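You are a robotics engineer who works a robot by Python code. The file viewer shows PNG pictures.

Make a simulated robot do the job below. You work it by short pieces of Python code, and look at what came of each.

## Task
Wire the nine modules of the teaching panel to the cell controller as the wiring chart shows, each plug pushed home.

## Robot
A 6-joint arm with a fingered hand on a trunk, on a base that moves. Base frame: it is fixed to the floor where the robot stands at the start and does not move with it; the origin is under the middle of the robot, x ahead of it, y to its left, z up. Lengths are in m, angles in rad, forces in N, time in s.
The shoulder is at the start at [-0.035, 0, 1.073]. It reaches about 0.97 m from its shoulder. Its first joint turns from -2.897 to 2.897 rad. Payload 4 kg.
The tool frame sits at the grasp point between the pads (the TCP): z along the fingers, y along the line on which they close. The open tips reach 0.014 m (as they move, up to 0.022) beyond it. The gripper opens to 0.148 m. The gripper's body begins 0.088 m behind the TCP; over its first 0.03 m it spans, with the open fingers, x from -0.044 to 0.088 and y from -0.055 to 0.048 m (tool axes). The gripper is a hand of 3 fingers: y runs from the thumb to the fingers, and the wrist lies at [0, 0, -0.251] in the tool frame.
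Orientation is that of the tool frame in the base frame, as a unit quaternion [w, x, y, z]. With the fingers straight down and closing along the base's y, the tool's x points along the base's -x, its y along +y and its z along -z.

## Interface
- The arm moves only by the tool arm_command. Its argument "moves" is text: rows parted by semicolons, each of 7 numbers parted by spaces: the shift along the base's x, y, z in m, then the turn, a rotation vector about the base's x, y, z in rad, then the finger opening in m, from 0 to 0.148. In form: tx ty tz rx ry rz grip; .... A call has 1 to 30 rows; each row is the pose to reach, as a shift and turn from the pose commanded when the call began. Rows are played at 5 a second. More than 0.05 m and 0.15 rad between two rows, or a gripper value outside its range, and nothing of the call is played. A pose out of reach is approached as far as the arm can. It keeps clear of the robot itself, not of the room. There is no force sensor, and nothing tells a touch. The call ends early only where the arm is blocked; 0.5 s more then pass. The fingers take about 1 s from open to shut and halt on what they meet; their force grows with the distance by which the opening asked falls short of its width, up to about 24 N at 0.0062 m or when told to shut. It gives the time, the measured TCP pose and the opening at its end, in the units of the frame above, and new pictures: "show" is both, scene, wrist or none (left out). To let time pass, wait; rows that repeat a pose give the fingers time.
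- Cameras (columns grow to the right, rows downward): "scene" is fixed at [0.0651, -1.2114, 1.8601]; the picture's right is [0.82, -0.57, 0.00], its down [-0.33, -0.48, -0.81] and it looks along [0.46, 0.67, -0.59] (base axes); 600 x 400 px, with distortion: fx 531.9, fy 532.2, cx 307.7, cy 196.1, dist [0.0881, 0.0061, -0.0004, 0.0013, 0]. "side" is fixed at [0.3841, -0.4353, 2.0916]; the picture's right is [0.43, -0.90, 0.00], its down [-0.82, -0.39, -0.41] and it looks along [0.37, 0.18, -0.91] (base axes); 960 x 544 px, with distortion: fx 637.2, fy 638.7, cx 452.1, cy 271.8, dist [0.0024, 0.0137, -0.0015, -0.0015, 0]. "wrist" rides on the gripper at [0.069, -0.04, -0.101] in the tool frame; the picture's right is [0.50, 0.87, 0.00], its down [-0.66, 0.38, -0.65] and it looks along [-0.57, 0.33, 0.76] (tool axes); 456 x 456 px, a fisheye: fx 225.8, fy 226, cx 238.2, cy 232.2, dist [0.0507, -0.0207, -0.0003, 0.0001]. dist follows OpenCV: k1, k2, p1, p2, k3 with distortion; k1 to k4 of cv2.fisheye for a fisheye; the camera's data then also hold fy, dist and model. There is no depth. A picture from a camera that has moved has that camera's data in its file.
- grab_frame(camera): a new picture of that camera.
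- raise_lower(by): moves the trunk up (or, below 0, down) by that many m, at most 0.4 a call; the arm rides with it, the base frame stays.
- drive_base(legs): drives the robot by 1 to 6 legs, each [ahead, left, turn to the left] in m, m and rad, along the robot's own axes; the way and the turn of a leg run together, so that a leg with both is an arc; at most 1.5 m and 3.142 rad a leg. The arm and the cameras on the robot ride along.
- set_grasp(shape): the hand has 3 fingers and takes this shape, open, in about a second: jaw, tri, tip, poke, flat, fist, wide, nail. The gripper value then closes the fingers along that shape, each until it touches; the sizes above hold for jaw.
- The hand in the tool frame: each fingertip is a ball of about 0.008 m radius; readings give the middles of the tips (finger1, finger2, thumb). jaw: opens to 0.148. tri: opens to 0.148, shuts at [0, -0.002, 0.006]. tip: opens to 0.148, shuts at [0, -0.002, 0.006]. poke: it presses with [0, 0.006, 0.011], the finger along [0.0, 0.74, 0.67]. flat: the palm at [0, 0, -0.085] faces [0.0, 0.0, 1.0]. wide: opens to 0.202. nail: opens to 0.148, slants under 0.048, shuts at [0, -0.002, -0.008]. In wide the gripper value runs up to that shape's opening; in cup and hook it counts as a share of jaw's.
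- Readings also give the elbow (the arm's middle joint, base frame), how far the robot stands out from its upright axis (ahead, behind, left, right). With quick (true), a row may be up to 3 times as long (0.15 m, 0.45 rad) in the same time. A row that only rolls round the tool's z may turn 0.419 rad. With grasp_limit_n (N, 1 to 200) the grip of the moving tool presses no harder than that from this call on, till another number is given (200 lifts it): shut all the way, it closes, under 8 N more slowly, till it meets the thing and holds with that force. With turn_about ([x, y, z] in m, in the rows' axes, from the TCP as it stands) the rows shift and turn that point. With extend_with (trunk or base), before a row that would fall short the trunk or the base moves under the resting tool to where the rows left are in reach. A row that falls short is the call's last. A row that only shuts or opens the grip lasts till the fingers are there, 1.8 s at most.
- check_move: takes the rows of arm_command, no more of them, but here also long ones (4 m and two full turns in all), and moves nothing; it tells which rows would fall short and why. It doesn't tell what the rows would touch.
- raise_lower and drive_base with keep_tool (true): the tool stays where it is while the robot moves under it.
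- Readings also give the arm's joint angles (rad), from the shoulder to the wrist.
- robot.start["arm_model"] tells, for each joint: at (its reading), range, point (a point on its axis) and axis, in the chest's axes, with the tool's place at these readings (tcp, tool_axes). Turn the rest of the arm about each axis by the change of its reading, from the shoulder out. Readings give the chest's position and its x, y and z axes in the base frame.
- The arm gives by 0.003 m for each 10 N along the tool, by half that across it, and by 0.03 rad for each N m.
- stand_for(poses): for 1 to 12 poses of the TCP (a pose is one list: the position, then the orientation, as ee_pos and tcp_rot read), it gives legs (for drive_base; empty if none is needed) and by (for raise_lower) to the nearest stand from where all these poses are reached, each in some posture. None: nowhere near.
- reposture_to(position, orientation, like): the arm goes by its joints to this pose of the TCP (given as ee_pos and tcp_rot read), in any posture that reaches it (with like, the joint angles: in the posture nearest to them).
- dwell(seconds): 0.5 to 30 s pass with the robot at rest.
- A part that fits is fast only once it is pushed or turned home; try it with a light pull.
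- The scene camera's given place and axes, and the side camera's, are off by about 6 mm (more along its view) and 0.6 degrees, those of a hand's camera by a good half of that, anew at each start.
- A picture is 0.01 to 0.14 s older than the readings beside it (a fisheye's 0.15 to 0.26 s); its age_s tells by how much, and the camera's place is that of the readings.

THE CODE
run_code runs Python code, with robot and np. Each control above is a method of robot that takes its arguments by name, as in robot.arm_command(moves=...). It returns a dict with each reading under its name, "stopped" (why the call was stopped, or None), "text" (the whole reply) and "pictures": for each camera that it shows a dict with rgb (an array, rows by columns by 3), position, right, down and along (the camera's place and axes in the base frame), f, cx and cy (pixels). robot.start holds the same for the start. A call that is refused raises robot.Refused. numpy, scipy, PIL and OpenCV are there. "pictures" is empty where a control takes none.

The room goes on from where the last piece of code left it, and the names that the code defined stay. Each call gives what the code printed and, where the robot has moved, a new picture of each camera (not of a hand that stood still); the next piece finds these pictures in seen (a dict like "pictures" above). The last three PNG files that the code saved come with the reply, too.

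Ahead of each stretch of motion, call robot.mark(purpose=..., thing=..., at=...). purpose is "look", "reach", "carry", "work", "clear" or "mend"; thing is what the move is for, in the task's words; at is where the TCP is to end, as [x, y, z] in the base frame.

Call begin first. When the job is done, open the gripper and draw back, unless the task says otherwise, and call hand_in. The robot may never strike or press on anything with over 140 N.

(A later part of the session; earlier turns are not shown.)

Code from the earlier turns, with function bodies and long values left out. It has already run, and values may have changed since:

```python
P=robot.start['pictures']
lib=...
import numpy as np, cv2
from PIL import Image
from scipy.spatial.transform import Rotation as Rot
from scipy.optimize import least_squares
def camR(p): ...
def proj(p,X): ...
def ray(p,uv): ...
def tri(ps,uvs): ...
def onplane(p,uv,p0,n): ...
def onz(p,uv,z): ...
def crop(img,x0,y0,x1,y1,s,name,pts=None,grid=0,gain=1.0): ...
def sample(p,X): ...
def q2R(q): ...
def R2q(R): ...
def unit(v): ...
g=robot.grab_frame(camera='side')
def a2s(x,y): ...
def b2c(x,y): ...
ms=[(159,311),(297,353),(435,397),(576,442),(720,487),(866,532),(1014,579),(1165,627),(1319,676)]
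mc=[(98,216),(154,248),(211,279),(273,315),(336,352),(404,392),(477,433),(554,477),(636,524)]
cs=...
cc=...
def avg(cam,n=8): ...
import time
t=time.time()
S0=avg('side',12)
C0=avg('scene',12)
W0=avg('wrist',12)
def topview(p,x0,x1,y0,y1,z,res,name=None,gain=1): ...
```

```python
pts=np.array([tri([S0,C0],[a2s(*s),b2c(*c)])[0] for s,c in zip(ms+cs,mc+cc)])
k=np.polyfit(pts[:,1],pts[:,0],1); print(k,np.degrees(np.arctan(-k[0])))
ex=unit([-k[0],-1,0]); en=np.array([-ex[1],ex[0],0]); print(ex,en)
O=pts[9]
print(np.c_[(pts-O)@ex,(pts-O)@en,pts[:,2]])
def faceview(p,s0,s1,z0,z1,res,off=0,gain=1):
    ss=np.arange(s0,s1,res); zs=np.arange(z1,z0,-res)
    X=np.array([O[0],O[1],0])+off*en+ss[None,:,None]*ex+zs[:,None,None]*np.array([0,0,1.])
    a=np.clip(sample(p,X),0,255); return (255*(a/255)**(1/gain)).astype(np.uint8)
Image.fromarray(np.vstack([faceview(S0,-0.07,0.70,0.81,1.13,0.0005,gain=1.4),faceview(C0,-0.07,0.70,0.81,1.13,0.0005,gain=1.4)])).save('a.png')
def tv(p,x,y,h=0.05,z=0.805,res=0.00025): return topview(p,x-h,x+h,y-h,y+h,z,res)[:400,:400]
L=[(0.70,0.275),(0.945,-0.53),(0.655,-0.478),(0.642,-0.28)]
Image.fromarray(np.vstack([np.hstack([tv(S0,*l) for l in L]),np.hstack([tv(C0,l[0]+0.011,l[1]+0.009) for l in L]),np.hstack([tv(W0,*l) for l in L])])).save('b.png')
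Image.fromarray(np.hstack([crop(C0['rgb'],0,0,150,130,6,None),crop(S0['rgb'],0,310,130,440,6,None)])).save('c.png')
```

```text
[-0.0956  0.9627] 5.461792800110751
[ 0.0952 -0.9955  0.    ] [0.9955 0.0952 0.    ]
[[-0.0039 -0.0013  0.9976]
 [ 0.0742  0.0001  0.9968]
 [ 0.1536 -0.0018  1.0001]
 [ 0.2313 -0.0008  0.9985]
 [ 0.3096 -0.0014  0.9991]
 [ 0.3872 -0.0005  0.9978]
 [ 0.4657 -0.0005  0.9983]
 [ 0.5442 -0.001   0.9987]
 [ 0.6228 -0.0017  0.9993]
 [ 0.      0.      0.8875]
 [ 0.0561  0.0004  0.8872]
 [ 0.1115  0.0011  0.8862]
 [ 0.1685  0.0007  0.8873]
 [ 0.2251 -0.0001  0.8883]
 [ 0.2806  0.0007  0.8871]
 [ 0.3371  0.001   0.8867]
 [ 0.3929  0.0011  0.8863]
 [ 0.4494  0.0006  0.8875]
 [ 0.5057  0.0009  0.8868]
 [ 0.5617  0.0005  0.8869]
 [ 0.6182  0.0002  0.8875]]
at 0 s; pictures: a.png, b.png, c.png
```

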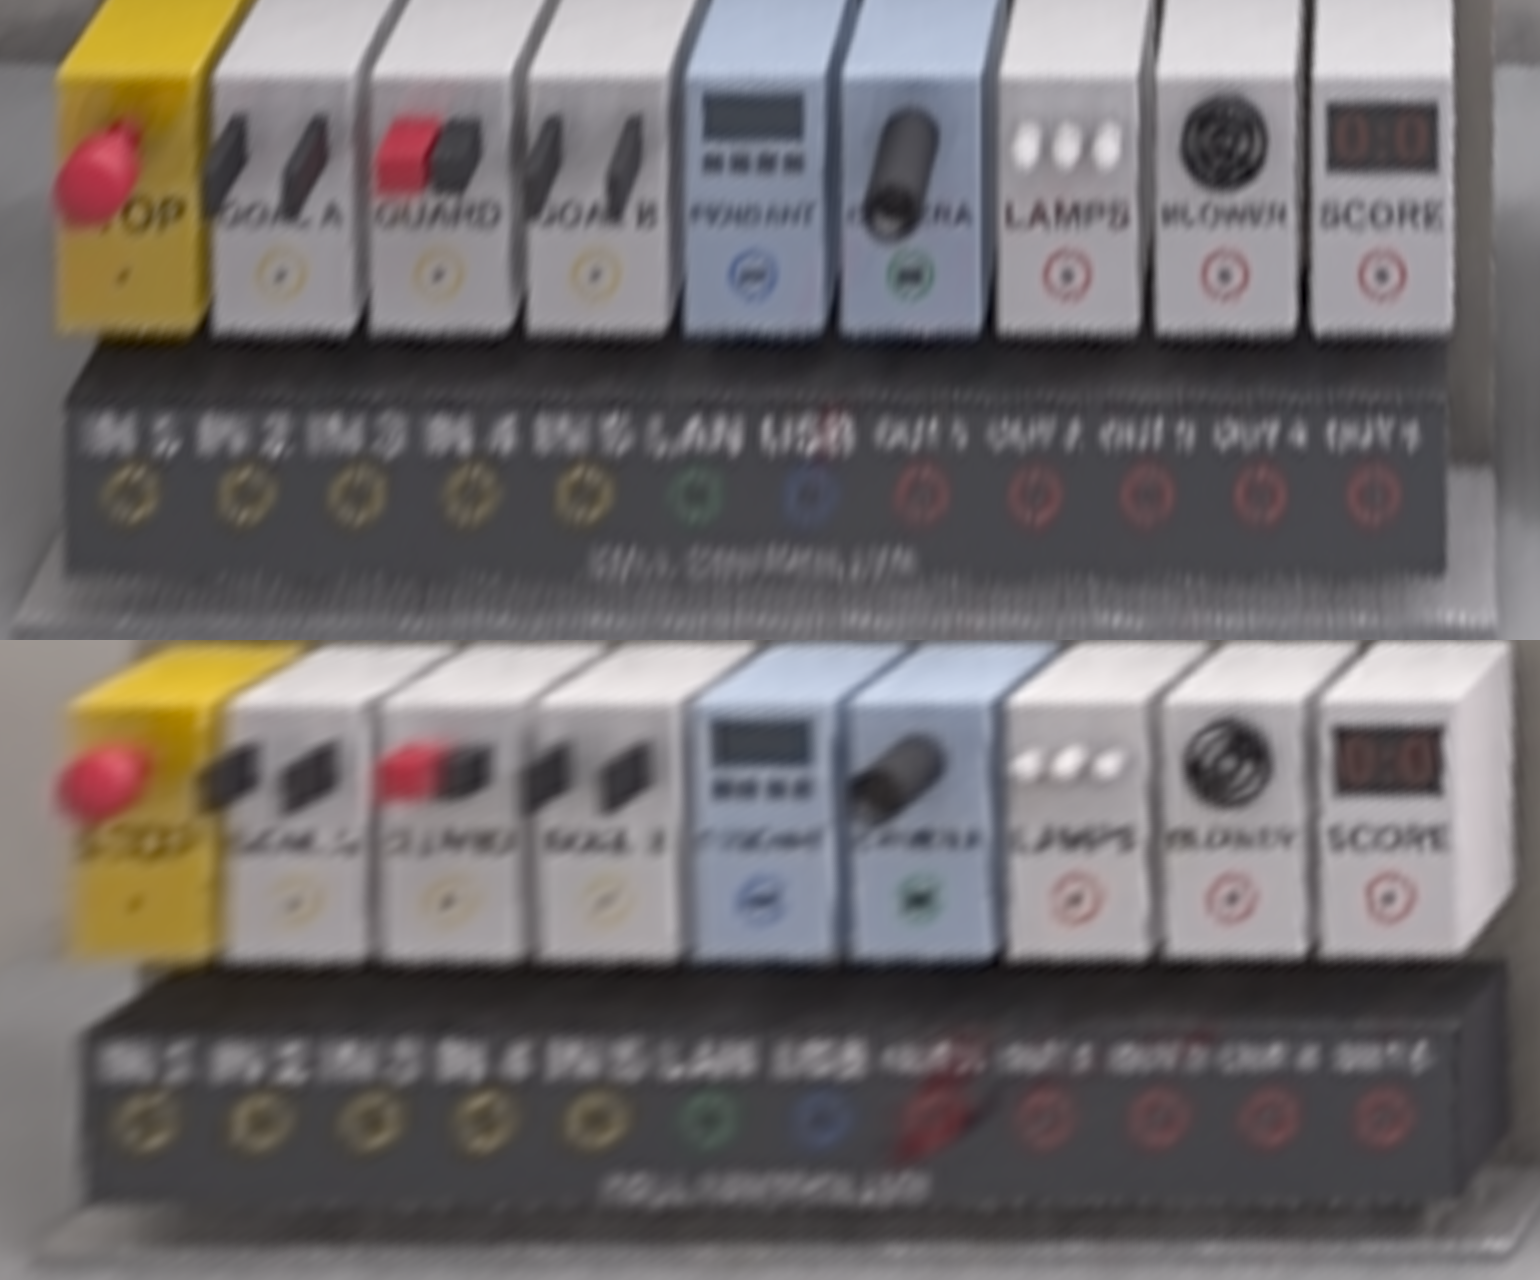

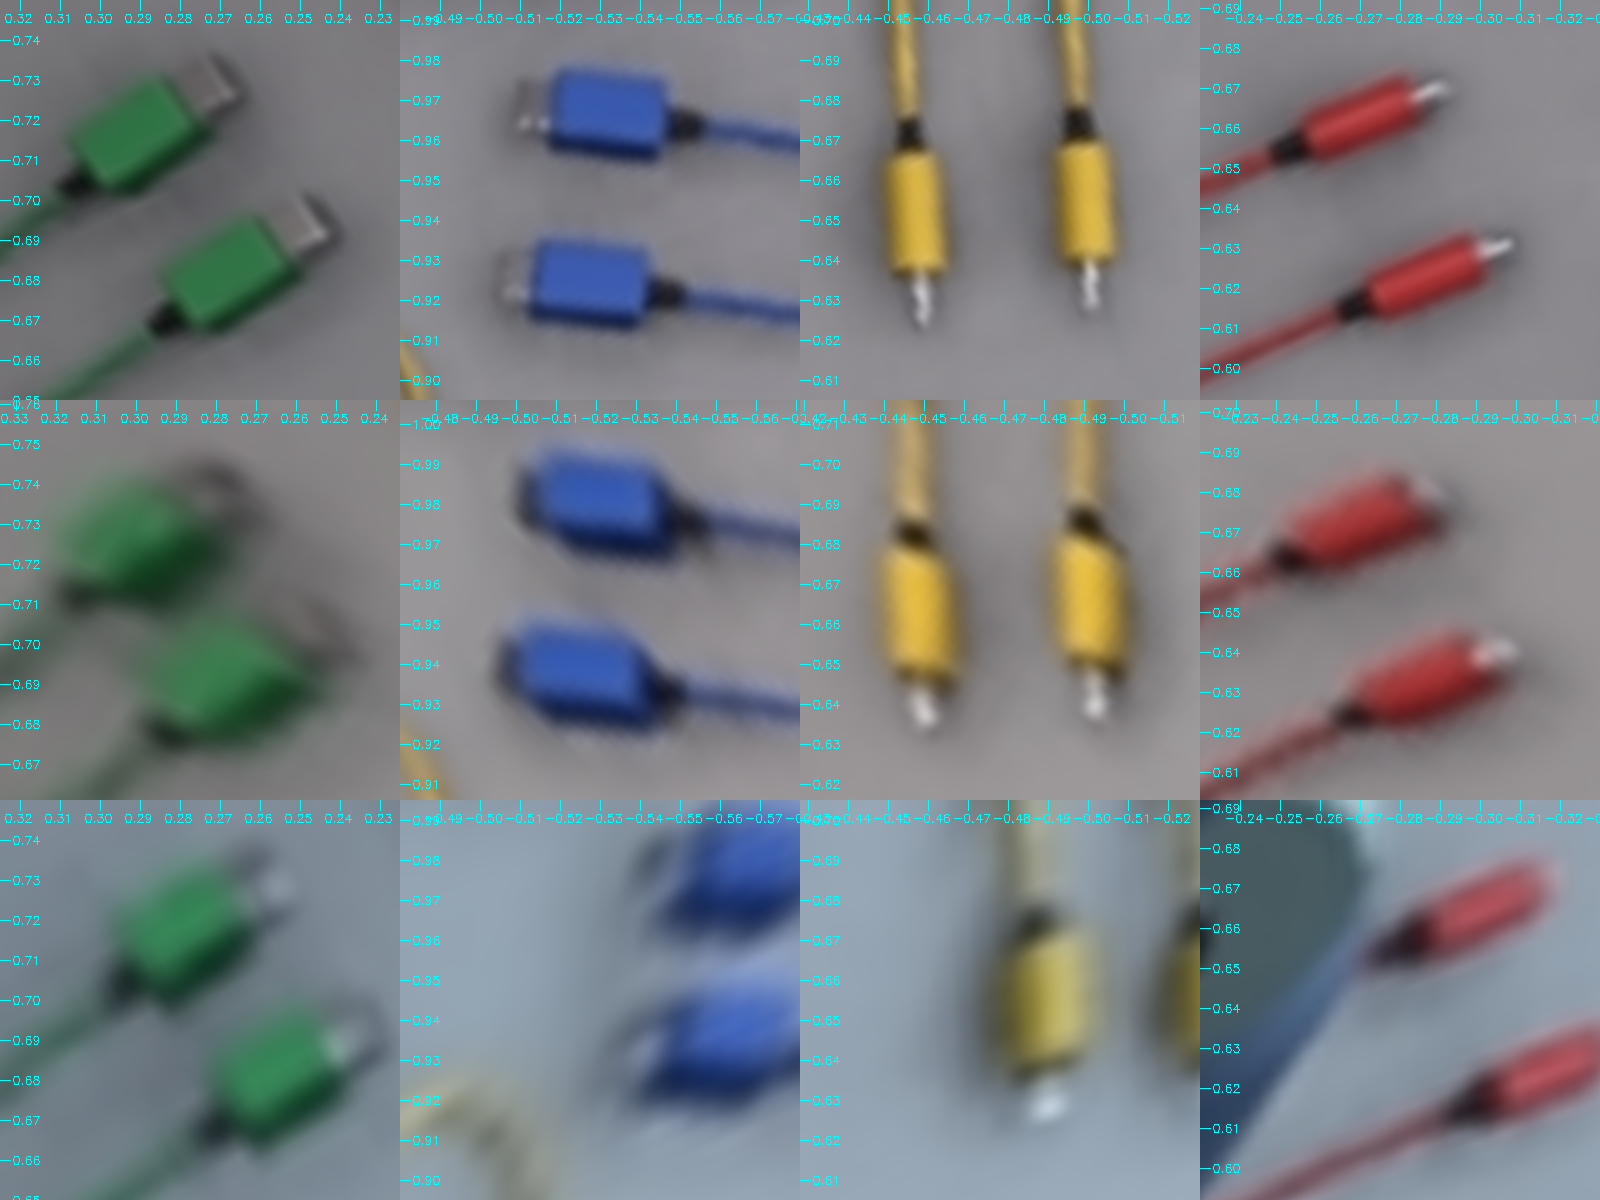

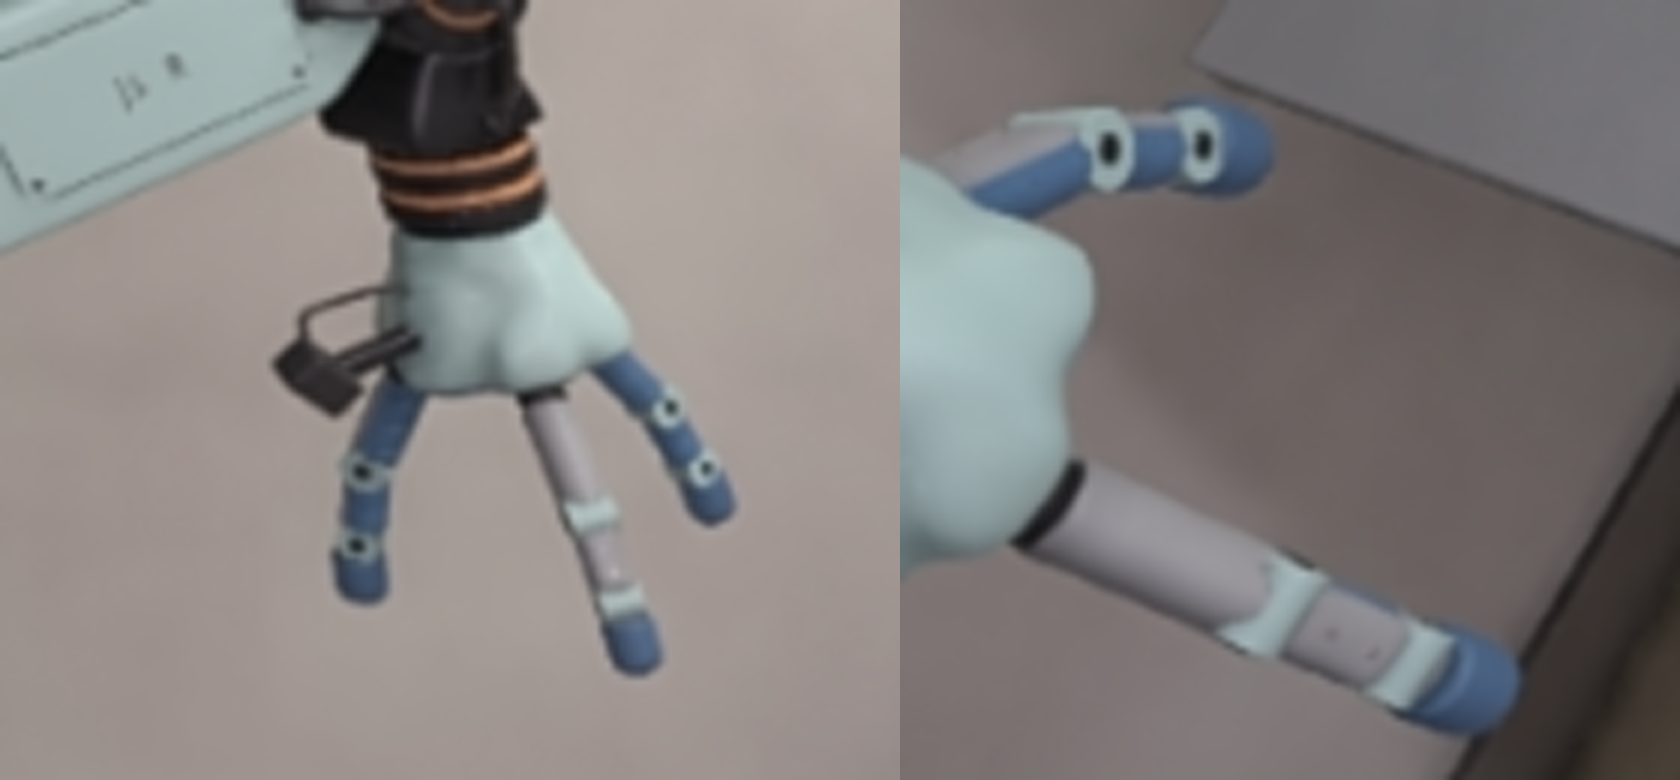

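```python
lib2='''
def colscore(img,col):
    a=img.astype(np.float32); r,g,b=a[...,0],a[...,1],a[...,2]; s=r+g+b+60
    if col=='y': return ((r+g)/2-b)/s
    if col=='r': return (r-(g+b)/2)/s
    if col=='g': return (g-(r+b)/2)/s
    if col=='b': return (b-(r+g)/2)/s
def blob(p,uv,col,rad=14,up=4,er=0):
    x0=max(int(uv[0])-rad,0); y0=max(int(uv[1])-rad,0)
    sub=p['rgb'][y0:y0+2*rad+1,x0:x0+2*rad+1].astype(np.float32)
    sc=cv2.resize(colscore(sub,col),None,fx=up,fy=up,interpolation=cv2.INTER_CUBIC)
    bg=np.median(sc); sm=cv2.GaussianBlur(sc,(0,0),up*1.2)
    yy,xx=np.mgrid[:sc.shape[0],:sc.shape[1]]; U=(xx+.5)/up-.5+x0; V=(yy+.5)/up-.5+y0
    near=np.hypot(U-uv[0],V-uv[1])<rad*0.3
    i=np.argmax(np.where(near,sm,-9)); pk=sm.flat[i]
    m=(sc>bg+0.55*(pk-bg)).astype(np.uint8)
    if er: m=cv2.morphologyEx(m,cv2.MORPH_OPEN,cv2.getStructuringElement(cv2.MORPH_ELLIPSE,(er,er)))
    n,l=cv2.connectedComponents(m); m=(l==l.flat[i])&(l>0)
    return np.array([U[m].mean(),V[m].mean()]),np.c_[U[m],V[m]]
'''
open('lib2.py','w').write(lib2); exec(lib2)
plugs={'Y1a':(0.553,0.236),'Y1b':(0.517,0.259),'Ga':(0.717,0.289),'Gb':(0.683,0.266),'Y2a':(0.626,0.047),'Y2b':(0.598,0.079),'Y3a':(0.753,-0.032),'Y3b':(0.712,-0.043),'R1a':(0.906,-0.062),'R1b':(0.865,-0.039),'R2a':(0.663,-0.271),'R2b':(0.623,-0.286),'Y4a':(0.652,-0.457),'Y4b':(0.655,-0.499),'R3a':(0.825,-0.57),'R3b':(0.792,-0.543),'Ba':(0.967,-0.533),'Bb':(0.924,-0.527)}
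def w2(x,y): return np.array([(x+.5)/4-.5,90+(y+.5)/4-.5])
wseed={'Y1a':(912,396),'Y1b':(965,370),'Ga':(874,576),'Gb':(868,536),'Y2a':(627,366),'Y2b':(681,353),'Y3a':(489,454),'Y3b':(487,408),'R1a':(432,566),'R1b':(461,545),'R2a':(247,246),'R2b':(237,193),'Y4a':(89,168),'Y4b':(58,157),'Ba':(51,430),'Bb':(50,399)}
OBS=[]  # (view, name, uv, sigma)
VIEWS={'S':dict(S0),'C':dict(C0),'W0':dict(W0)}
for n,xy in plugs.items():
    col=n[0].lower()
    u,_=blob(S0,proj(S0,[*xy,0.805])[0],col,er=13); OBS.append(('S',n,u,0.3))
    u,_=blob(C0,proj(C0,[xy[0]+0.011,xy[1]+0.009,0.805])[0],col,rad=10,er=9); OBS.append(('C',n,u,0.3))
    if n in wseed:
        u,_=blob(W0,w2(*wseed[n]),col,rad=10,er=9); OBS.append(('W0',n,u,0.35))
MN=['STOP','GOALA','GUARD','GOALB','PENDANT','CAMERA','LAMPS','BLOWER','SCORE']; CN=['IN1','IN2','IN3','IN4','IN5','LAN','USB','OUT1','OUT2','OUT3','OUT4','OUT5']
for n,s,c in zip(MN+CN,ms+cs,mc+cc):
    OBS.append(('S',n,a2s(*s),0.3)); OBS.append(('C',n,b2c(*c),0.3))
for n,q in {'STOP':(731,886),'GOALA':(639,862),'GUARD':(548,834),'GOALB':(458,805),'BLOWER':(139,680),'SCORE':(76,649),'IN1':(746,779),'IN2':(686,762),'IN3':(626,743),'IN4':(566,725),'IN5':(507,705),'LAN':(448,686)}.items(): OBS.append(('W0',n,w2(*q),0.35))
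Image.fromarray(np.hstack([crop(S0['rgb'],80,220,480,440,3,None,pts=[o[2] for o in OBS if o[0]=='S'])[:660],crop(W0['rgb'],100,140,260,360,3,None,pts=[o[2] for o in OBS if o[0]=='W0'])])).save('a.png')
for n in list(plugs)+['STOP','IN1','SCORE']:
    o=[x for x in OBS if x[1]==n]; print(n,*tri([VIEWS[x[0]] for x in o],[x[2] for x in o]))
```

```text
Y1a [0.5511 0.2264 0.8174] [array([1.49, 1.36]), array([-1.46,  1.  ]), array([-0.13,  2.88])]
Y1b [0.5149 0.2486 0.8167] [array([1.42, 1.49]), array([-1.54,  0.99]), array([-0.25,  3.04])]
Ga [0.7119 0.2795 0.817 ] [array([1.65, 0.9 ]), array([-0.77,  0.59]), array([0.4 , 1.61])]
Gb [0.6773 0.2563 0.818 ] [array([1.61, 0.99]), array([-0.97,  0.8 ]), array([0.27, 2.01])]
Y2a [0.6227 0.0361 0.8223] [array([2.12, 1.8 ]), array([-1.48,  0.68]), array([0.33, 2.78])]
Y2b [0.5947 0.0679 0.8212] [array([2.01, 1.84]), array([-1.44,  0.67]), array([0.27, 2.85])]
Y3a [ 0.745  -0.0457  0.825 ] [array([2.16, 1.96]), array([-1.1 ,  0.43]), array([0.6 , 2.23])]
Y3b [ 0.7057 -0.0565  0.8246] [array([2.21, 1.94]), array([-1.2 ,  0.38]), array([0.58, 2.27])]
R1a [ 0.8968 -0.0746  0.8248] [array([2.18, 1.51]), array([-1.06,  0.52]), array([0.58, 1.77])]
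R1b [ 0.8558 -0.0523  0.8256] [array([2.32, 1.75]), array([-1.06,  0.43]), array([0.67, 1.92])]
R2a [ 0.6541 -0.2794  0.8283] [array([2.5 , 2.71]), array([-1.53,  0.03]), array([0.66, 2.42])]
R2b [ 0.615  -0.2953  0.8287] [array([2.49, 2.82]), array([-1.63, -0.01]), array([0.62, 2.53])]
Y4a [ 0.6455 -0.4628  0.8274] [array([2.73, 2.32]), array([-2.11,  0.19]), array([0.48, 2.16])]
Y4b [ 0.6485 -0.5042  0.8271] [array([2.7 , 2.35]), array([-2.16,  0.24]), array([0.44, 2.13])]
R3a [ 0.8216 -0.5704  0.8211] [array([ 1.21, -0.98]), array([-1.18,  0.37])]
R3b [ 0.789  -0.5437  0.8213] [array([ 1.22, -1.01]), array([-1.19,  0.36])]
Ba [ 0.9538 -0.537   0.829 ] [array([2.57, 1.9 ]), array([-1.64,  0.47]), array([0.51, 1.61])]
Bb [ 0.9125 -0.5324  0.8286] [array([2.56, 1.85]), array([-1.66,  0.41]), array([0.5 , 1.58])]
STOP [0.9343 0.2642 0.9991] [array([ 1.49, -0.04]), array([-0.6 ,  0.19]), array([0.33, 0.45])]
IN1 [0.9363 0.2613 0.8874] [array([1.57, 0.03]), array([-0.79,  0.56]), array([0.3 , 0.88])]
SCORE [ 0.9887 -0.3615  1.0052] [array([2.58, 1.25]), array([-1.24,  0.21]), array([0.64, 1.13])]
at 0 s; pictures: a.png
```

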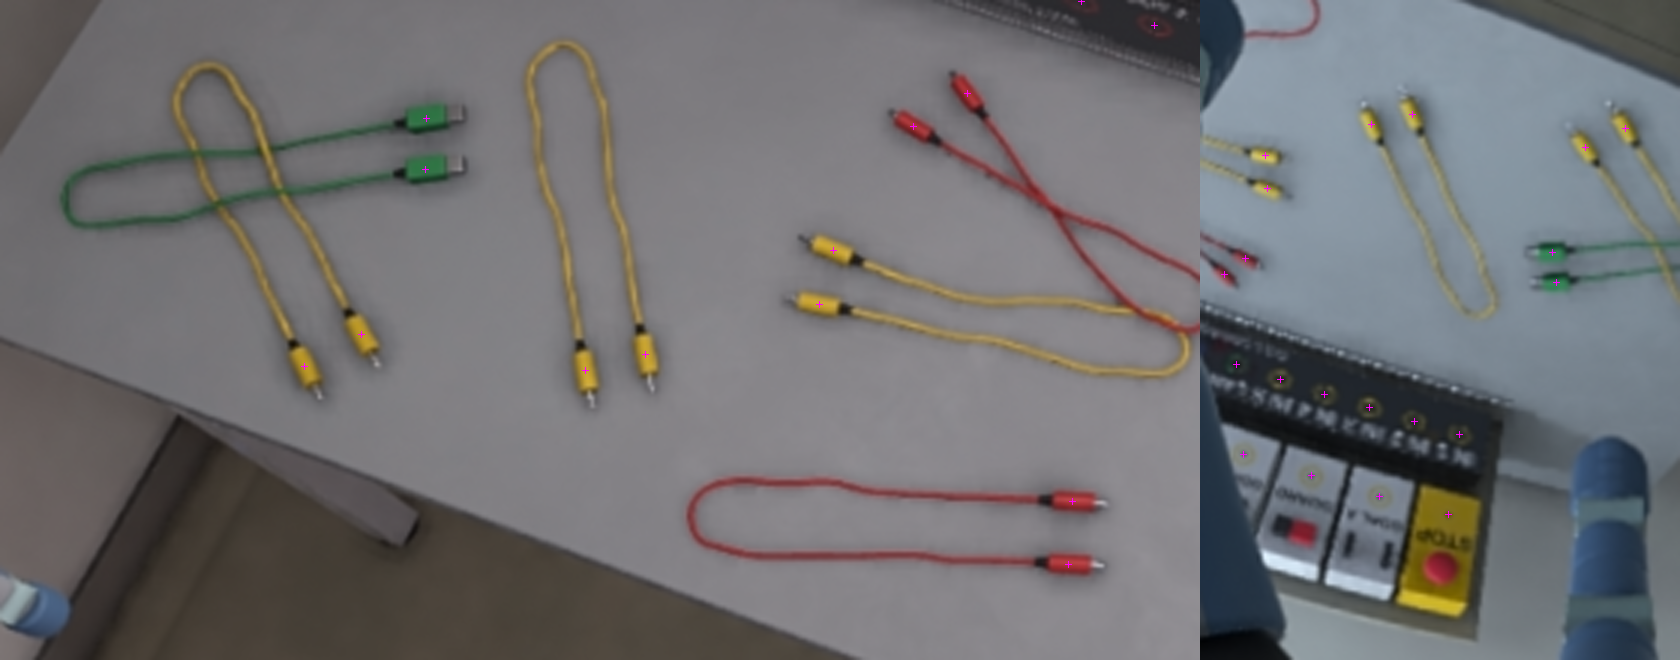

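```python
lib3='''
UP=np.array([0,0,1.])
def adj(p,d):
    q=dict(p); R=camR(p); R2=R@Rot.from_rotvec(d[3:6]).as_matrix()
    q['position']=p['position']+R@d[:3]; q['right'],q['down'],q['along']=R2.T; return q
def panel_pts(v):
    ox,oy,psi,zc,zm,pc,pm,sm,dm=v
    en=np.array([np.cos(psi),np.sin(psi),0]); ex=np.array([np.sin(psi),-np.cos(psi),0]); o=np.array([ox,oy,0])
    D={n:o+ex*pc*i+UP*zc for i,n in enumerate(CN)}
    D.update({n:o+ex*(sm+pm*i)+en*dm+UP*zm for i,n in enumerate(MN)}); return D,ex,en
CAL={'S':np.zeros(6),'C':np.zeros(6),'W':np.zeros(6),'panel':np.array([0.9376,0.2634,0.0953,0.887,0.998,0.0562,0.0783,-0.004,0.0]),'zp':0.82}
def BA(sp=0.0006,sr=0.0015,verbose=True):
    wv=sorted({o[0] for o in OBS if o[0][0]=='W'})
    free=sorted({o[1] for o in OBS if o[1] not in MN+CN})
    x0=[CAL['S'],CAL['C'],CAL['W'],CAL['panel'],[CAL['zp']]]+[CAL.get(w,np.zeros(6)) for w in wv]
    for n in free:
        o=[x for x in OBS if x[1]==n]
        x0.append(CAL[n] if n in CAL else (tri([VIEWS[x[0]] for x in o],[x[2] for x in o])[0] if len(o)>1 else onz(VIEWS[o[0][0]],o[0][2],CAL['zp'])[0]))
    x0=np.concatenate(x0)
    byv={}
    for o in OBS: byv.setdefault(o[0],[]).append(o)
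    def unpack(x):
        c={'S':x[:6],'C':x[6:12],'W':x[12:18],'panel':x[18:27],'zp':x[27]}; i=28
        for w in wv: c[w]=x[i:i+6]; i+=6
        for n in free: c[n]=x[i:i+3]; i+=3
        return c
    def res(x,det=False):
        c=unpack(x); D,_,_=panel_pts(c['panel']); D.update({n:c[n] for n in free}); r=[]; dd={}
        for v,os_ in byv.items():
            p=adj(adj(VIEWS[v],c['W']),c[v]) if v[0]=='W' else adj(VIEWS[v],c[v[0]])
            e=proj(p,[D[o[1]] for o in os_])-np.array([o[2] for o in os_]); dd[v]=e
            r.append((e/np.array([o[3] for o in os_])[:,None]).ravel())
        if det: return dd
        for k in 'SC': r.append(c[k]/np.array([.004,.004,.007,.007,.007,.007]))
        r.append(c['W']/np.array([.0025,.0025,.004,.004,.004,.004]))
        for w in wv: r.append(c[w]/np.array([sp]*3+[sr]*3))
        r.append([c['panel'][8]/0.001])
        for n in free:
            if n[0] in 'YR': r.append([(c[n][2]-c['zp'])/0.0003])
            if n[0] in 'GB': r.append([(c[n][2]-c['zp'])/0.002])
        r.append(extra(c))
        return np.concatenate(r)
    s=least_squares(res,x0,loss='soft_l1',f_scale=2.0,x_scale=0.001)
    CAL.update(unpack(s.x)); sd=np.sqrt(np.diag(np.linalg.inv(s.jac.T@s.jac)))
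    if verbose:
        for k,i,j in (('S',0,6),('C',6,12),('W',12,18),('panel',18,27)): print(k,CAL[k],'sd',sd[i:j])
        print('zp',CAL['zp'],sd[27]); dd=res(s.x,True)
        for v in dd: print(v,len(dd[v]),'rms %.2f max %.2f'%(np.sqrt((dd[v]**2).mean()),np.abs(dd[v]).max()),CAL[v] if v[0]=='W' else '')
    return res(s.x,True)
def extra(c): return np.zeros(0)
AM=robot.start['arm_model']
def fk_chest(q,full=False):
    R=np.eye(3); t=np.zeros(3); pts=[]
    for i in range(7):
        a=np.array(AM['axis'][i],float); p=np.array(AM['point'][i],float)
        pts.append(R@p+t)
        if np.linalg.norm(a)<.5: continue
        Ri=Rot.from_rotvec(a/np.linalg.norm(a)*(q[i]-AM['at'][i])).as_matrix()
        t=t+R@(p-Ri@p); R=R@Ri
    P=R@np.array(AM['tcp'])+t; Rt=R@np.array(AM['tool_axes']).T
    return (P,Rt,pts) if full else (P,Rt)
'''
open('lib3.py','w').write(lib3); exec(lib3)
dd=BA()
for n in plugs: print(n,CAL[n])
print(fk_chest(np.zeros(7),True))
```

```text
S [ 0.0028  0.0022 -0.003  -0.0077 -0.0036 -0.0037] sd [0.0029 0.0032 0.0039 0.003  0.0022 0.0026]
C [-0.0018 -0.0025 -0.0001 -0.0025 -0.0083  0.0031] sd [0.0034 0.0032 0.0054 0.0018 0.0024 0.0024]
W [ 0.0001  0.0001  0.003   0.001  -0.0009  0.0001] sd [0.0024 0.0023 0.0037 0.0027 0.0028 0.0025]
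panel [ 0.9148  0.2534  0.1004  0.8975  1.007   0.0556  0.0773 -0.0035 -0.0002] sd [0.005  0.0039 0.003  0.0048 0.0044 0.0003 0.0004 0.0006 0.0005]
zp 0.8315942990067269 0.004850502631663987
S 39 rms 0.09 max 0.28 
C 39 rms 0.13 max 0.40 
W0 28 rms 0.15 max 0.45 [ 0.      0.      0.0001  0.0001 -0.0001  0.    ]
Y1a [0.5357 0.2182 0.8316]
Y1b [0.5    0.2396 0.8316]
Ga [0.6928 0.2699 0.8315]
Gb [0.6592 0.2475 0.832 ]
Y2a [0.6086 0.0335 0.8316]
Y2b [0.5805 0.0644 0.8315]
Y3a [ 0.7309 -0.0463  0.8316]
Y3b [ 0.6918 -0.0573  0.8316]
R1a [ 0.8807 -0.075   0.8316]
R1b [ 0.8405 -0.0524  0.8316]
R2a [ 0.6435 -0.2778  0.8316]
R2b [ 0.6049 -0.2937  0.8317]
Y4a [ 0.6354 -0.461   0.8315]
Y4b [ 0.6384 -0.5024  0.8315]
R3a [ 0.8038 -0.5714  0.8316]
R3b [ 0.7716 -0.5452  0.8317]
Ba [ 0.9419 -0.5335  0.8318]
Bb [ 0.9008 -0.5292  0.8316]
(array([ 0.0299, -0.0001,  0.9707]), array([[ 0.0001, -1.    , -0.0001],
       [ 1.    ,  0.0001,  0.    ],
       [-0.    , -0.0001,  1.    ]]), [array([ 0.03  ,  0.    , -0.1675]), array([ 0.03,  0.  , -0.  ]), array([0.03  , 0.    , 0.1124]), array([0.068 , 0.    , 0.3744]), array([0.03 , 0.   , 0.485]), array([ 0.03  , -0.0001,  0.72  ]), array([ 0.03, -0.  ,  0.79])])
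at 0 s; pictures: none, as the robot has not moved
```

```python
lib4='''
QLO=np.array([r[0] for r in AM['range']]); QHI=np.array([r[1] for r in AM['range']])
def Ry(a): return np.array([[np.cos(a),0,np.sin(a)],[0,1,0],[-np.sin(a),0,np.cos(a)]])
def Rz(a): return np.array([[np.cos(a),-np.sin(a),0],[np.sin(a),np.cos(a),0],[0,0,1]])
def Rx(a): return np.array([[1,0,0],[0,np.cos(a),-np.sin(a)],[0,np.sin(a),np.cos(a)]])
R00=Rz(np.pi/2); U1=np.array([0.038,0,0.3744]); U2=np.array([-0.038,0,0.3456]); SH=np.array([0.03,0,0]); LT=0.2507
def fk(q,ch,full=False):
    A=Rz(-q[0])@Ry(q[1]); E=SH+A@U1; B=A@Ry(q[3]); W=E+B@U2
    R=B@Rz(q[4])@Ry(q[5])@Rz(q[6])@R00; Pc=W+R[:,2]*LT
    c,C=ch
    if full: return c+C@Pc,C@R,c+C@E,c+C@W,c+C@SH
    return c+C@Pc,C@R
def ik(P,R,ch):
    c,C=ch; Rc=C.T@R; W=C.T@(P-c)-Rc[:,2]*LT-SH
    az=np.arctan2(W[1],W[0]); rho=np.hypot(W[0],W[1]); D=np.linalg.norm(W); l1=np.linalg.norm(U1); l2=np.linalg.norm(U2)
    cs=(D*D-l1*l1-l2*l2)/(2*l1*l2)
    if abs(cs)>1: return []
    g=np.arccos(cs); a1=np.arctan2(U1[0],U1[2]); a2=np.arctan2(U2[0],U2[2])
    q4=g+a1-a2; q2=np.arctan2(rho,W[2])-np.arctan2(l2*np.sin(g),l1+l2*np.cos(g))-a1
    M=(Rz(az)@Ry(q2+q4)).T@Rc@R00.T; out=[]
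    for s in (1,-1):
        q6=s*np.arccos(np.clip(M[2,2],-1,1)); q5=np.arctan2(s*M[1,2],s*M[0,2]); q7=np.arctan2(s*M[2,1],-s*M[2,0])
        out.append(np.array([-az,q2,0,q4,q5,q6,q7]))
    return out
def margin(q):
    i=[0,1,3,4,5,6]; return min((q-QLO)[i].min(),(QHI-q)[i].min())
def chest_of(r): 
    C=np.array(r['chest axes'],float).T; u,s,vt=np.linalg.svd(C); return np.array(r['chest position'],float),u@vt
def chest_at(bx,by,h,dz=0,pitch=0.1694): return np.array([bx,by,0])+Rz(h)@np.array([-0.0644,0,1.0773+dz]),Rz(h)@Ry(pitch)
def graspR(a,phi,top='thumb'):
    a=unit([a[0],a[1],0]); z=a*np.cos(phi)-UP*np.sin(phi); up=a*np.sin(phi)+UP*np.cos(phi)
    y=-up; x=np.cross(y,z); R=np.array([x,y,z]).T
    if top=='f1': R=R@Rz(-2*np.pi/3)
    return R
'''
open('lib4.py','w').write(lib4); exec(lib4)
q0=np.array(AM['at']); print(fk_chest(q0)); print(fk(q0,(np.zeros(3),np.eye(3))))
for q in [np.array([.3,.5,0,1.2,.7,-.9,1.1])]: print(fk_chest(q),fk(q,(np.zeros(3),np.eye(3))),ik(*fk(q,chest_at(0,0,0)),chest_at(0,0,0)))
dirs={'Y1a':(-.47,-.88),'Y1b':(-.5,-.87),'Ga':(.55,-.83),'Gb':(.5,-.87),'Y2a':(-.75,-.66),'Y2b':(-.75,-.66),'Y3a':(0,1),'Y3b':(-.2,.98),'R1a':(.5,.87),'R1b':(.1,1),'R2a':(.35,-.94),'R2b':(.35,-.94),'Y4a':(-1,0),'Y4b':(-1,0),'R3a':(.65,.76),'R3b':(.65,.76),'Ba':(.1,1),'Bb':(.05,1)}
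SK,ex,en=panel_pts(CAL['panel'])
def table_ik(ch,phi,top='thumb'):
    for n in list(plugs)[::2]+['IN1','IN5','USB','OUT1','OUT4','STOP','GOALB','CAMERA','SCORE']:
        if n in plugs: Pp=CAL[n]; a=dirs[n]
        else: Pp=SK[n]-en*0.025; a=en
        s=ik(Pp,graspR(a,phi,top),ch); print('%7s'%n,*[np.round(q,2) for q in s])
table_ik(chest_at(0.18,-0.1,0.1),np.radians(32))
Sx=adj(S0,CAL['S']); Cx=adj(C0,CAL['C']); Wx=adj(W0,CAL['W'])
print('table corners',onz(Sx,[(51,320),(200,93),(804,278),(769,543)],0.825))
print('wall foot',onz(Cx,[(55,350),(170,277)],0.0),onz(Sx,[(60,543),(140,400)],0.0))
print('robot parts',onz(Cx,[(95,378),(115,398)],0.15))
```

```text
(array([0.3474, 0.1276, 0.2558]), array([[-0.9856,  0.0002,  0.1691],
       [ 0.0002,  1.    ,  0.    ],
       [-0.1691,  0.0001, -0.9856]]))
(array([0.3474, 0.1275, 0.2557]), array([[-0.9856,  0.0003,  0.169 ],
       [ 0.0003,  1.    ,  0.    ],
       [-0.169 ,  0.0001, -0.9856]]))
(array([ 0.6942, -0.3379,  0.4324]), array([[-0.5762, -0.6358,  0.5136],
       [ 0.1679, -0.707 , -0.687 ],
       [ 0.7999, -0.3097,  0.5141]])) (array([ 0.6942, -0.3379,  0.4324]), array([[-0.5762, -0.6359,  0.5135],
       [ 0.1678, -0.7069, -0.6871],
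       [ 0.7999, -0.3097,  0.514 ]])) [array([ 0.3   ,  0.5   ,  0.    ,  1.2   , -2.4416,  0.9   , -2.0416]), array([ 0.3,  0.5,  0. ,  1.2,  0.7, -0.9,  1.1])]
    Y1a [-0.69  1.34  0.    0.52 -0.36  2.13 -0.26] [-0.69  1.34  0.    0.52  2.78 -2.13  2.88]
     Ga [-0.8   1.3   0.    0.65 -1.05  1.59 -0.97] [-0.8   1.3   0.    0.65  2.09 -1.59  2.17]
    Y2a [-0.31  1.17  0.    0.82 -0.32  1.97 -0.25] [-0.31  1.17  0.    0.82  2.83 -1.97  2.89]
    Y3a [0.35 0.96 0.   1.32 1.07 1.34 0.69] [ 0.35  0.96  0.    1.32 -2.08 -1.34 -2.45]
    R1a [0.34 1.06 0.   1.08 1.34 1.05 1.  ] [ 0.34  1.06  0.    1.08 -1.81 -1.05 -2.14]
    R2a [ 0.04  0.68  0.    2.05 -1.71  0.95 -0.28] [ 0.04  0.68  0.    2.05  1.43 -0.95  2.86]
    Y4a
    R3a
     Ba
    IN1 [-0.46  0.89  0.    1.24 -1.86  0.44 -1.07] [-0.46  0.89  0.    1.24  1.28 -0.44  2.07]
    IN5 [-0.1   0.74  0.    1.55 -2.86  0.34 -0.23] [-0.1   0.74  0.    1.55  0.28 -0.34  2.91]
    USB [0.1  0.74 0.   1.55 2.86 0.34 0.23] [ 0.1   0.74  0.    1.55 -0.28 -0.34 -2.92]
   OUT1 [0.19 0.75 0.   1.51 2.59 0.35 0.45] [ 0.19  0.75  0.    1.51 -0.55 -0.35 -2.69]
   OUT4 [0.46 0.89 0.   1.24 1.86 0.44 1.07] [ 0.46  0.89  0.    1.24 -1.28 -0.44 -2.07]
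   STOP [-0.48  0.73  0.    1.22 -1.46  0.44 -1.5 ] [-0.48  0.73  0.    1.22  1.68 -0.44  1.64]
  GOALB [-0.09  0.55  0.    1.54 -2.56  0.15 -0.54] [-0.09  0.55  0.    1.54  0.58 -0.15  2.6 ]
 CAMERA [0.19 0.57 0.   1.51 2.12 0.21 0.94] [ 0.19  0.57  0.    1.51 -1.02 -0.21 -2.2 ]
  SCORE [0.55 0.82 0.   1.06 1.32 0.53 1.63] [ 0.55  0.82  0.    1.06 -1.83 -0.53 -1.51]
table corners [[ 0.4222  0.5153  0.825 ]
 [ 1.0508  0.5761  0.825 ]
 [ 1.2015 -0.8883  0.825 ]
 [ 0.6485 -0.9528  0.825 ]]
wall foot [[0.0014 0.6058 0.    ]
 [0.556  0.7342 0.    ]] [[-0.1006  0.6411  0.    ]
 [ 0.3535  0.6906  0.    ]]
robot parts [[0.0937 0.2447 0.15  ]
 [0.1274 0.1213 0.15  ]]
at 0 s; pictures: none, as the robot has not moved
```

```python
for uv in [(53,312),(45,335),(20,275),(10,230),(32,380),(110,375),(122,397)]:
    v=ray(Cx,uv)[0]; c=Cx['position']; t=-(c[:2]@v[:2])/(v[:2]@v[:2]); print(uv,c+t*v,np.linalg.norm((c+t*v)[:2]))
print(onz(Wx,[(222,22),(262,45),(205,18),(240,8)],0.1))
table_ik(chest_at(0.28,-0.48,0.1),np.radians(33))
print()
table_ik(chest_at(0.2,0.05,0.1),np.radians(33))
Image.fromarray(np.hstack([crop(C0['rgb'],0,200,240,400,4,None,gain=1.3),crop(W0['rgb'],170,0,330,200,4,None,gain=1.3)])).save('a.png')
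```

```text
(53, 312) [0.0524 0.0005 0.7565] 0.052369467924815546
(45, 335) [0.015  0.0006 0.6899] 0.015061682571073862
(20, 275) [0.0185 0.0007 0.9134] 0.018469076182678297
(10, 230) [0.0372 0.0008 1.0488] 0.03723231103828628
(32, 380) [-0.0541 -0.0053  0.5567] 0.05433717474282968
(110, 375) [ 0.1292 -0.007   0.4273] 0.12933916131493212
(122, 397) [ 0.1409 -0.009   0.3053] 0.14121846717808242
[[ 0.0771 -0.1049  0.1   ]
 [ 0.0863  0.1271  0.1   ]
 [ 0.0946 -0.1903  0.1   ]
 [-0.0333 -0.0677  0.1   ]]
    Y1a
     Ga
    Y2a
    Y3a [-0.33  0.82  0.    1.65  1.59  0.82  0.63] [-0.33  0.82  0.    1.65 -1.55 -0.82 -2.51]
    R1a [-0.3   0.89  0.    1.47  1.97  0.55  0.67] [-0.3   0.89  0.    1.47 -1.17 -0.55 -2.47]
    R2a [-0.78  0.83  0.    1.72 -0.94  1.35 -0.36] [-0.78  0.83  0.    1.72  2.2  -1.35  2.78]
    Y4a [0.06 0.93 0.   1.35 0.04 1.69 0.02] [ 0.06  0.93  0.    1.35 -3.1  -1.69 -3.12]
    R3a [0.62 0.77 0.   1.83 1.54 1.06 0.48] [ 0.62  0.77  0.    1.83 -1.6  -1.06 -2.67]
     Ba
    IN1
    IN5 [-0.72  1.04  0.    0.97 -1.46  0.66 -1.38] [-0.72  1.04  0.    0.97  1.69 -0.66  1.76]
    USB [-0.58  0.84  0.    1.37 -1.84  0.55 -1.  ] [-0.58  0.84  0.    1.37  1.3  -0.55  2.14]
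   OUT1 [-0.5   0.77  0.    1.51 -2.03  0.52 -0.83] [-0.5   0.77  0.    1.51  1.11 -0.52  2.31]
   OUT4 [-0.22  0.64  0.    1.76 -2.68  0.46 -0.33] [-0.22  0.64  0.    1.76  0.46 -0.46  2.81]
   STOP
  GOALB [-0.73  0.87  0.    0.98 -1.26  0.7  -1.62] [-0.73  0.87  0.    0.98  1.88 -0.7   1.52]
 CAMERA [-0.53  0.59  0.    1.48 -1.65  0.48 -1.25] [-0.53  0.59  0.    1.48  1.49 -0.48  1.89]
  SCORE [-0.1   0.41  0.    1.78 -2.72  0.24 -0.37] [-0.1   0.41  0.    1.78  0.42 -0.24  2.78]

    Y1a [-0.54  0.93  0.    1.4  -0.42  1.63 -0.2 ] [-0.54  0.93  0.    1.4   2.72 -1.63  2.94]
     Ga [-0.66  0.91  0.    1.48 -1.17  1.27 -0.62] [-0.66  0.91  0.    1.48  1.98 -1.27  2.52]
    Y2a [-0.1   0.96  0.    1.28 -0.44  1.66 -0.33] [-0.1   0.96  0.    1.28  2.7  -1.66  2.81]
    Y3a [0.58 1.05 0.   1.12 0.92 1.53 0.67] [ 0.58  1.05  0.    1.12 -2.23 -1.53 -2.47]
    R1a [0.55 1.18 0.   0.83 1.19 1.26 1.07] [ 0.55  1.18  0.    0.83 -1.96 -1.26 -2.07]
    R2a [ 0.39  0.68  0.    2.06 -2.07  0.81 -0.22] [ 0.39  0.68  0.    2.06  1.07 -0.81  2.93]
    Y4a
    R3a
     Ba
    IN1 [-0.24  0.7   0.    1.64 -2.55  0.41 -0.45] [-0.24  0.7   0.    1.64  0.59 -0.41  2.69]
    IN5 [0.17 0.68 0.   1.67 2.73 0.4  0.32] [ 0.17  0.68  0.    1.67 -0.42 -0.4  -2.82]
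    USB [0.36 0.74 0.   1.54 2.25 0.43 0.7 ] [ 0.36  0.74  0.    1.54 -0.89 -0.43 -2.45]
   OUT1 [0.45 0.8  0.   1.44 2.03 0.46 0.88] [ 0.45  0.8   0.    1.44 -1.11 -0.46 -2.26]
   OUT4 [0.68 1.06 0.   0.9  1.41 0.62 1.46] [ 0.68  1.06  0.    0.9  -1.73 -0.62 -1.69]
   STOP [-0.26  0.51  0.    1.62 -2.08  0.27 -0.94] [-0.26  0.51  0.    1.62  1.06 -0.27  2.2 ]
  GOALB [0.19 0.49 0.   1.65 2.29 0.23 0.76] [ 0.19  0.49  0.    1.65 -0.85 -0.23 -2.38]
 CAMERA [0.46 0.61 0.   1.44 1.64 0.42 1.3 ] [ 0.46  0.61  0.    1.44 -1.5  -0.42 -1.84]
  SCORE [0.76 1.18 0.   0.35 0.98 0.86 2.01] [ 0.76  1.18  0.    0.35 -2.16 -0.86 -1.13]
at 0 s; pictures: a.png
```

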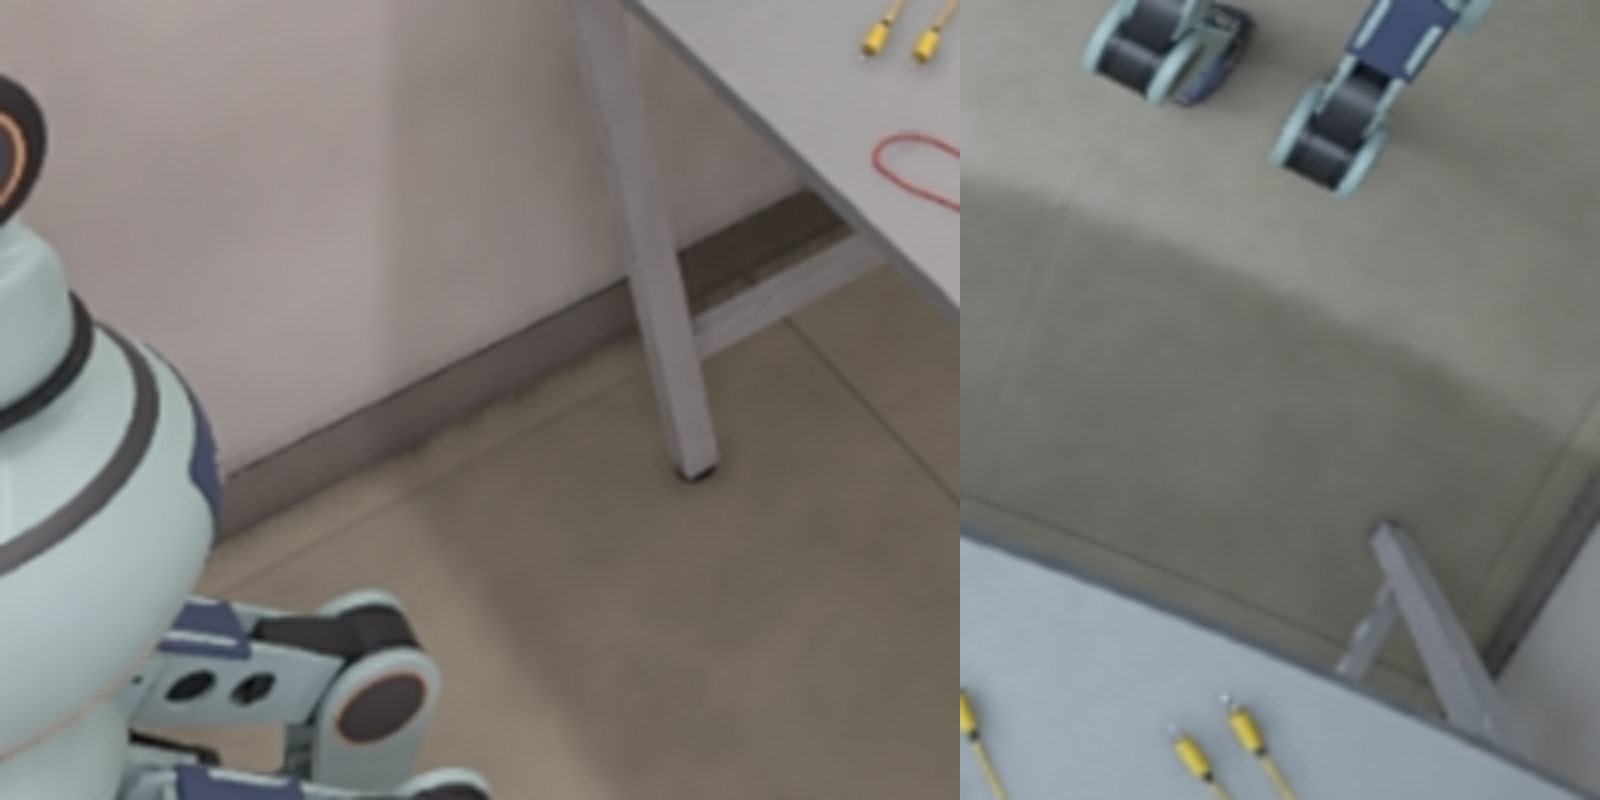

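```python
robot.mark(purpose='reach',thing='red lead',at=[0.66,-0.39,1.27])
r=robot.drive_base(legs=[[0.338,-0.52,0.0]])
print(r['text'])
LAST=r
```

```text
time: 5.4
ee_pos: [0.6599, -0.408, 1.2716]
tcp_rot: [0.0, 0.004, 1.0, 0.0]
finger_gap: 0.148
shape: jaw
fingertips: [[0.0705, 0.0412, 0.0062], [-0.0717, 0.041, 0.0068], [0.0003, -0.0814, 0.0052]]
joint angles: [-0.435, -0.155, 0.0, 1.463, -0.072, 1.681, -1.15]
elbow: [0.3492, -0.5402, 1.4459]
trunk travel left (down, up): [-0.225, 0.092]
robot x, y, heading: [0.3368, -0.532, -0.009]
stands out: [0.404, 0.302, 0.356, 0.26]
chest position: [0.2738, -0.5327, 1.0772]
chest axes: [[0.9857, -0.006, -0.1685], [0.0061, 1.0, 0.0001], [0.1685, -0.0011, 0.9857]]
at 5 s; pictures: scene, wrist, side
```

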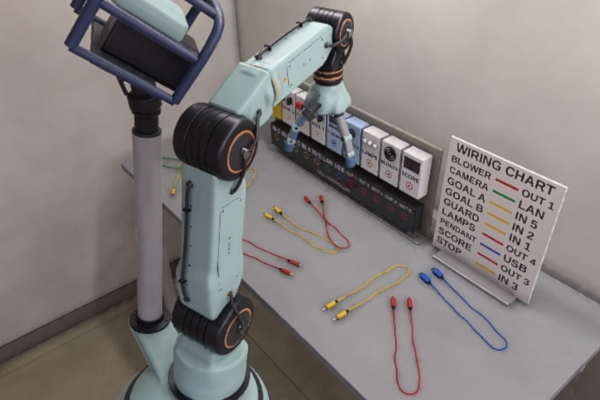

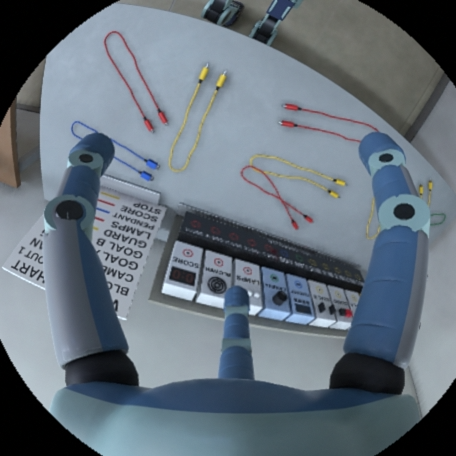

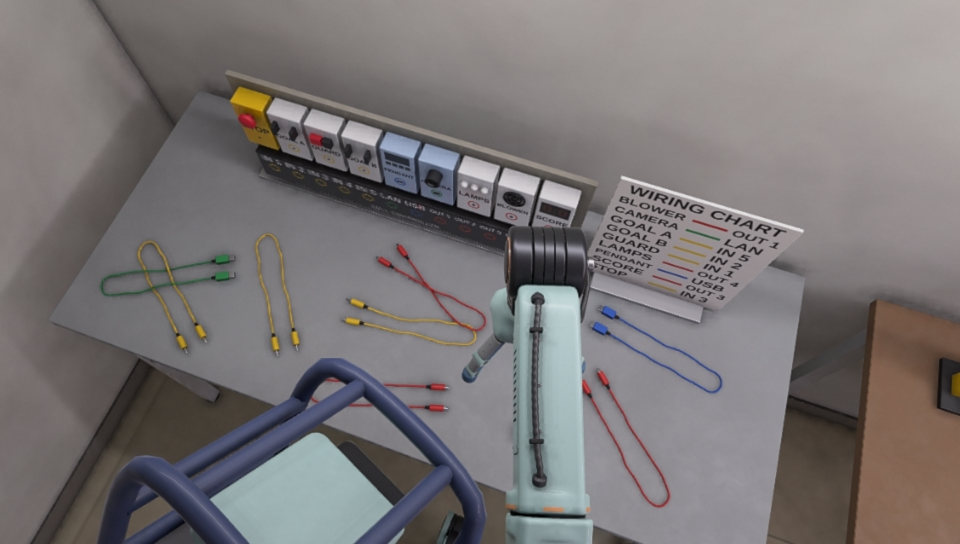

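```python
lib5='''
SCOL={'STOP':'y','GOALA':'y','GUARD':'y','GOALB':'y','PENDANT':'b','CAMERA':'g','LAMPS':'r','BLOWER':'r','SCORE':'r','LAN':'g','USB':'b'}
for n in CN: SCOL.setdefault(n,'y' if n[0]=='I' else 'r')
def facepatch(p,c,h=0.024,res=0.0004):
    SK,ex,en=panel_pts(CAL['panel']); g=np.arange(-h,h+1e-9,res)
    X=c+g[None,:,None]*ex-g[:,None,None]*UP
    return sample(p,X),g
RING=0.0108
def ring(p,n,search=0.008,ret=False):
    SK,ex,en=panel_pts(CAL['panel']); res=0.0004
    a,g=facepatch(p,SK[n],0.017+search,res); sc=colscore(a,SCOL[n]).astype(np.float32)
    t=np.arange(-0.016,0.016+1e-9,res); rr=np.hypot(*np.meshgrid(t,t)); T=np.exp(-((rr-RING)/0.0018)**2/2).astype(np.float32)
    m=cv2.matchTemplate(sc,T,cv2.TM_CCOEFF_NORMED); iy,ix=np.unravel_index(m.argmax(),m.shape)
    if not(0<ix<m.shape[1]-1 and 0<iy<m.shape[0]-1): return None,0
    f=lambda a,b,c:(a-c)/(2*(a-2*b+c))
    sx=g[0]+(ix+f(*m[iy,ix-1:ix+2]))*res+0.016; sy=g[0]+(iy+f(*m[iy-1:iy+2,ix]))*res+0.016
    X=SK[n]+sx*ex-sy*UP
    if ret: return np.array([sx,-sy]),m.max()
    return proj(p,X)[0],m.max()
def wcam(p): return adj(p,CAL['W'])
def addview(name,p,pl=(),sk=(),thr=0.6,rad=None):
    global OBS
    VIEWS[name]=dict(p); OBS[:]=[o for o in OBS if o[0]!=name]; q=wcam(p) if name[0]=='W' else adj(p,CAL[name[0]])
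    for n in pl:
        d=np.linalg.norm(CAL[n]-q['position']); px=q['f']*0.013/d
        u,_=blob(q,proj(q,CAL[n])[0],n[0].lower(),rad=int(max(10,px*2.6)),er=int(px*0.55*4)|1); OBS.append((name,n,u,max(0.3,px*0.035)))
    for n in sk:
        u,s=ring(q,n)
        if s>thr: OBS.append((name,n,u,0.25))
        else: print('weak',n,round(float(s),2))
    return [o[2] for o in OBS if o[0]==name]
'''
open('lib5.py','w').write(lib5); exec(lib5)
W1=avg('wrist',5)
u=addview('W1',W1,['R3a','R3b','Y4a','Y4b','Ba','Bb','R2a','R2b','Y3a','Y3b','R1a','R1b'],['SCORE','BLOWER','LAMPS','CAMERA','PENDANT','OUT5','OUT4','OUT3','OUT2','OUT1'],thr=0.5)
crop(W1['rgb'],110,50,380,330,5,'a.png',pts=u)
dd=BA(sp=0.001)
print(dd['W1'])
for n in plugs: print(n,CAL[n])
```

```text
weak OUT1 0.37
S [ 0.0035  0.0016 -0.0055 -0.0071 -0.0023 -0.0023] sd [0.0028 0.0031 0.0038 0.0028 0.002  0.002 ]
C [-0.0013 -0.0019 -0.0043 -0.0025 -0.0068  0.0039] sd [0.003  0.0029 0.0042 0.0018 0.0021 0.002 ]
W [ 0.0008  0.0001  0.005   0.0005 -0.002  -0.    ] sd [0.0022 0.0022 0.0038 0.0024 0.002  0.002 ]
panel [ 0.9188  0.2538  0.0988  0.8957  1.0057  0.0558  0.0776 -0.0035 -0.0003] sd [0.0039 0.0033 0.0023 0.0039 0.0037 0.0002 0.0002 0.0006 0.0005]
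zp 0.8296163235195174 0.003851587869777149
S 39 rms 0.09 max 0.30 
C 39 rms 0.13 max 0.38 
W0 28 rms 0.16 max 0.47 [-0.0002  0.0003 -0.0003 -0.0003 -0.0009  0.0007]
W1 21 rms 0.08 max 0.16 [ 0.0003 -0.0003  0.0006  0.0004  0.0006 -0.0007]
[[ 0.0578  0.1048]
 [ 0.1079  0.143 ]
 [-0.0804 -0.0598]
 [-0.095  -0.0538]
 [-0.0068 -0.0817]
 [ 0.0501 -0.0957]
 [ 0.0773  0.0104]
 [-0.0166 -0.0731]
 [-0.0251 -0.0647]
 [-0.0125  0.0207]
 [ 0.068   0.0198]
 [-0.1566 -0.1512]
 [-0.0054 -0.0328]
 [ 0.0342  0.0086]
 [ 0.096  -0.0995]
 [-0.0477  0.0232]
 [-0.1066 -0.0181]
 [ 0.1292  0.1478]
 [-0.0214  0.0329]
 [ 0.0157  0.1609]
 [-0.0158 -0.0719]]
Y1a [0.5383 0.2189 0.8296]
Y1b [0.5025 0.2404 0.8296]
Ga [0.6961 0.2706 0.8295]
Gb [0.6624 0.2482 0.83  ]
Y2a [0.6111 0.0335 0.8296]
Y2b [0.5831 0.0645 0.8296]
Y3a [ 0.7338 -0.0467  0.8296]
Y3b [ 0.6945 -0.0577  0.8296]
R1a [ 0.8842 -0.0758  0.8296]
R1b [ 0.8439 -0.0529  0.8297]
R2a [ 0.6457 -0.279   0.8296]
R2b [ 0.6069 -0.2948  0.8297]
Y4a [ 0.6372 -0.4627  0.8295]
Y4b [ 0.6402 -0.5043  0.8295]
R3a [ 0.806  -0.574   0.8297]
R3b [ 0.7737 -0.5477  0.8297]
Ba [ 0.9449 -0.5361  0.83  ]
Bb [ 0.9036 -0.5317  0.8298]
at 5 s; pictures: a.png
```

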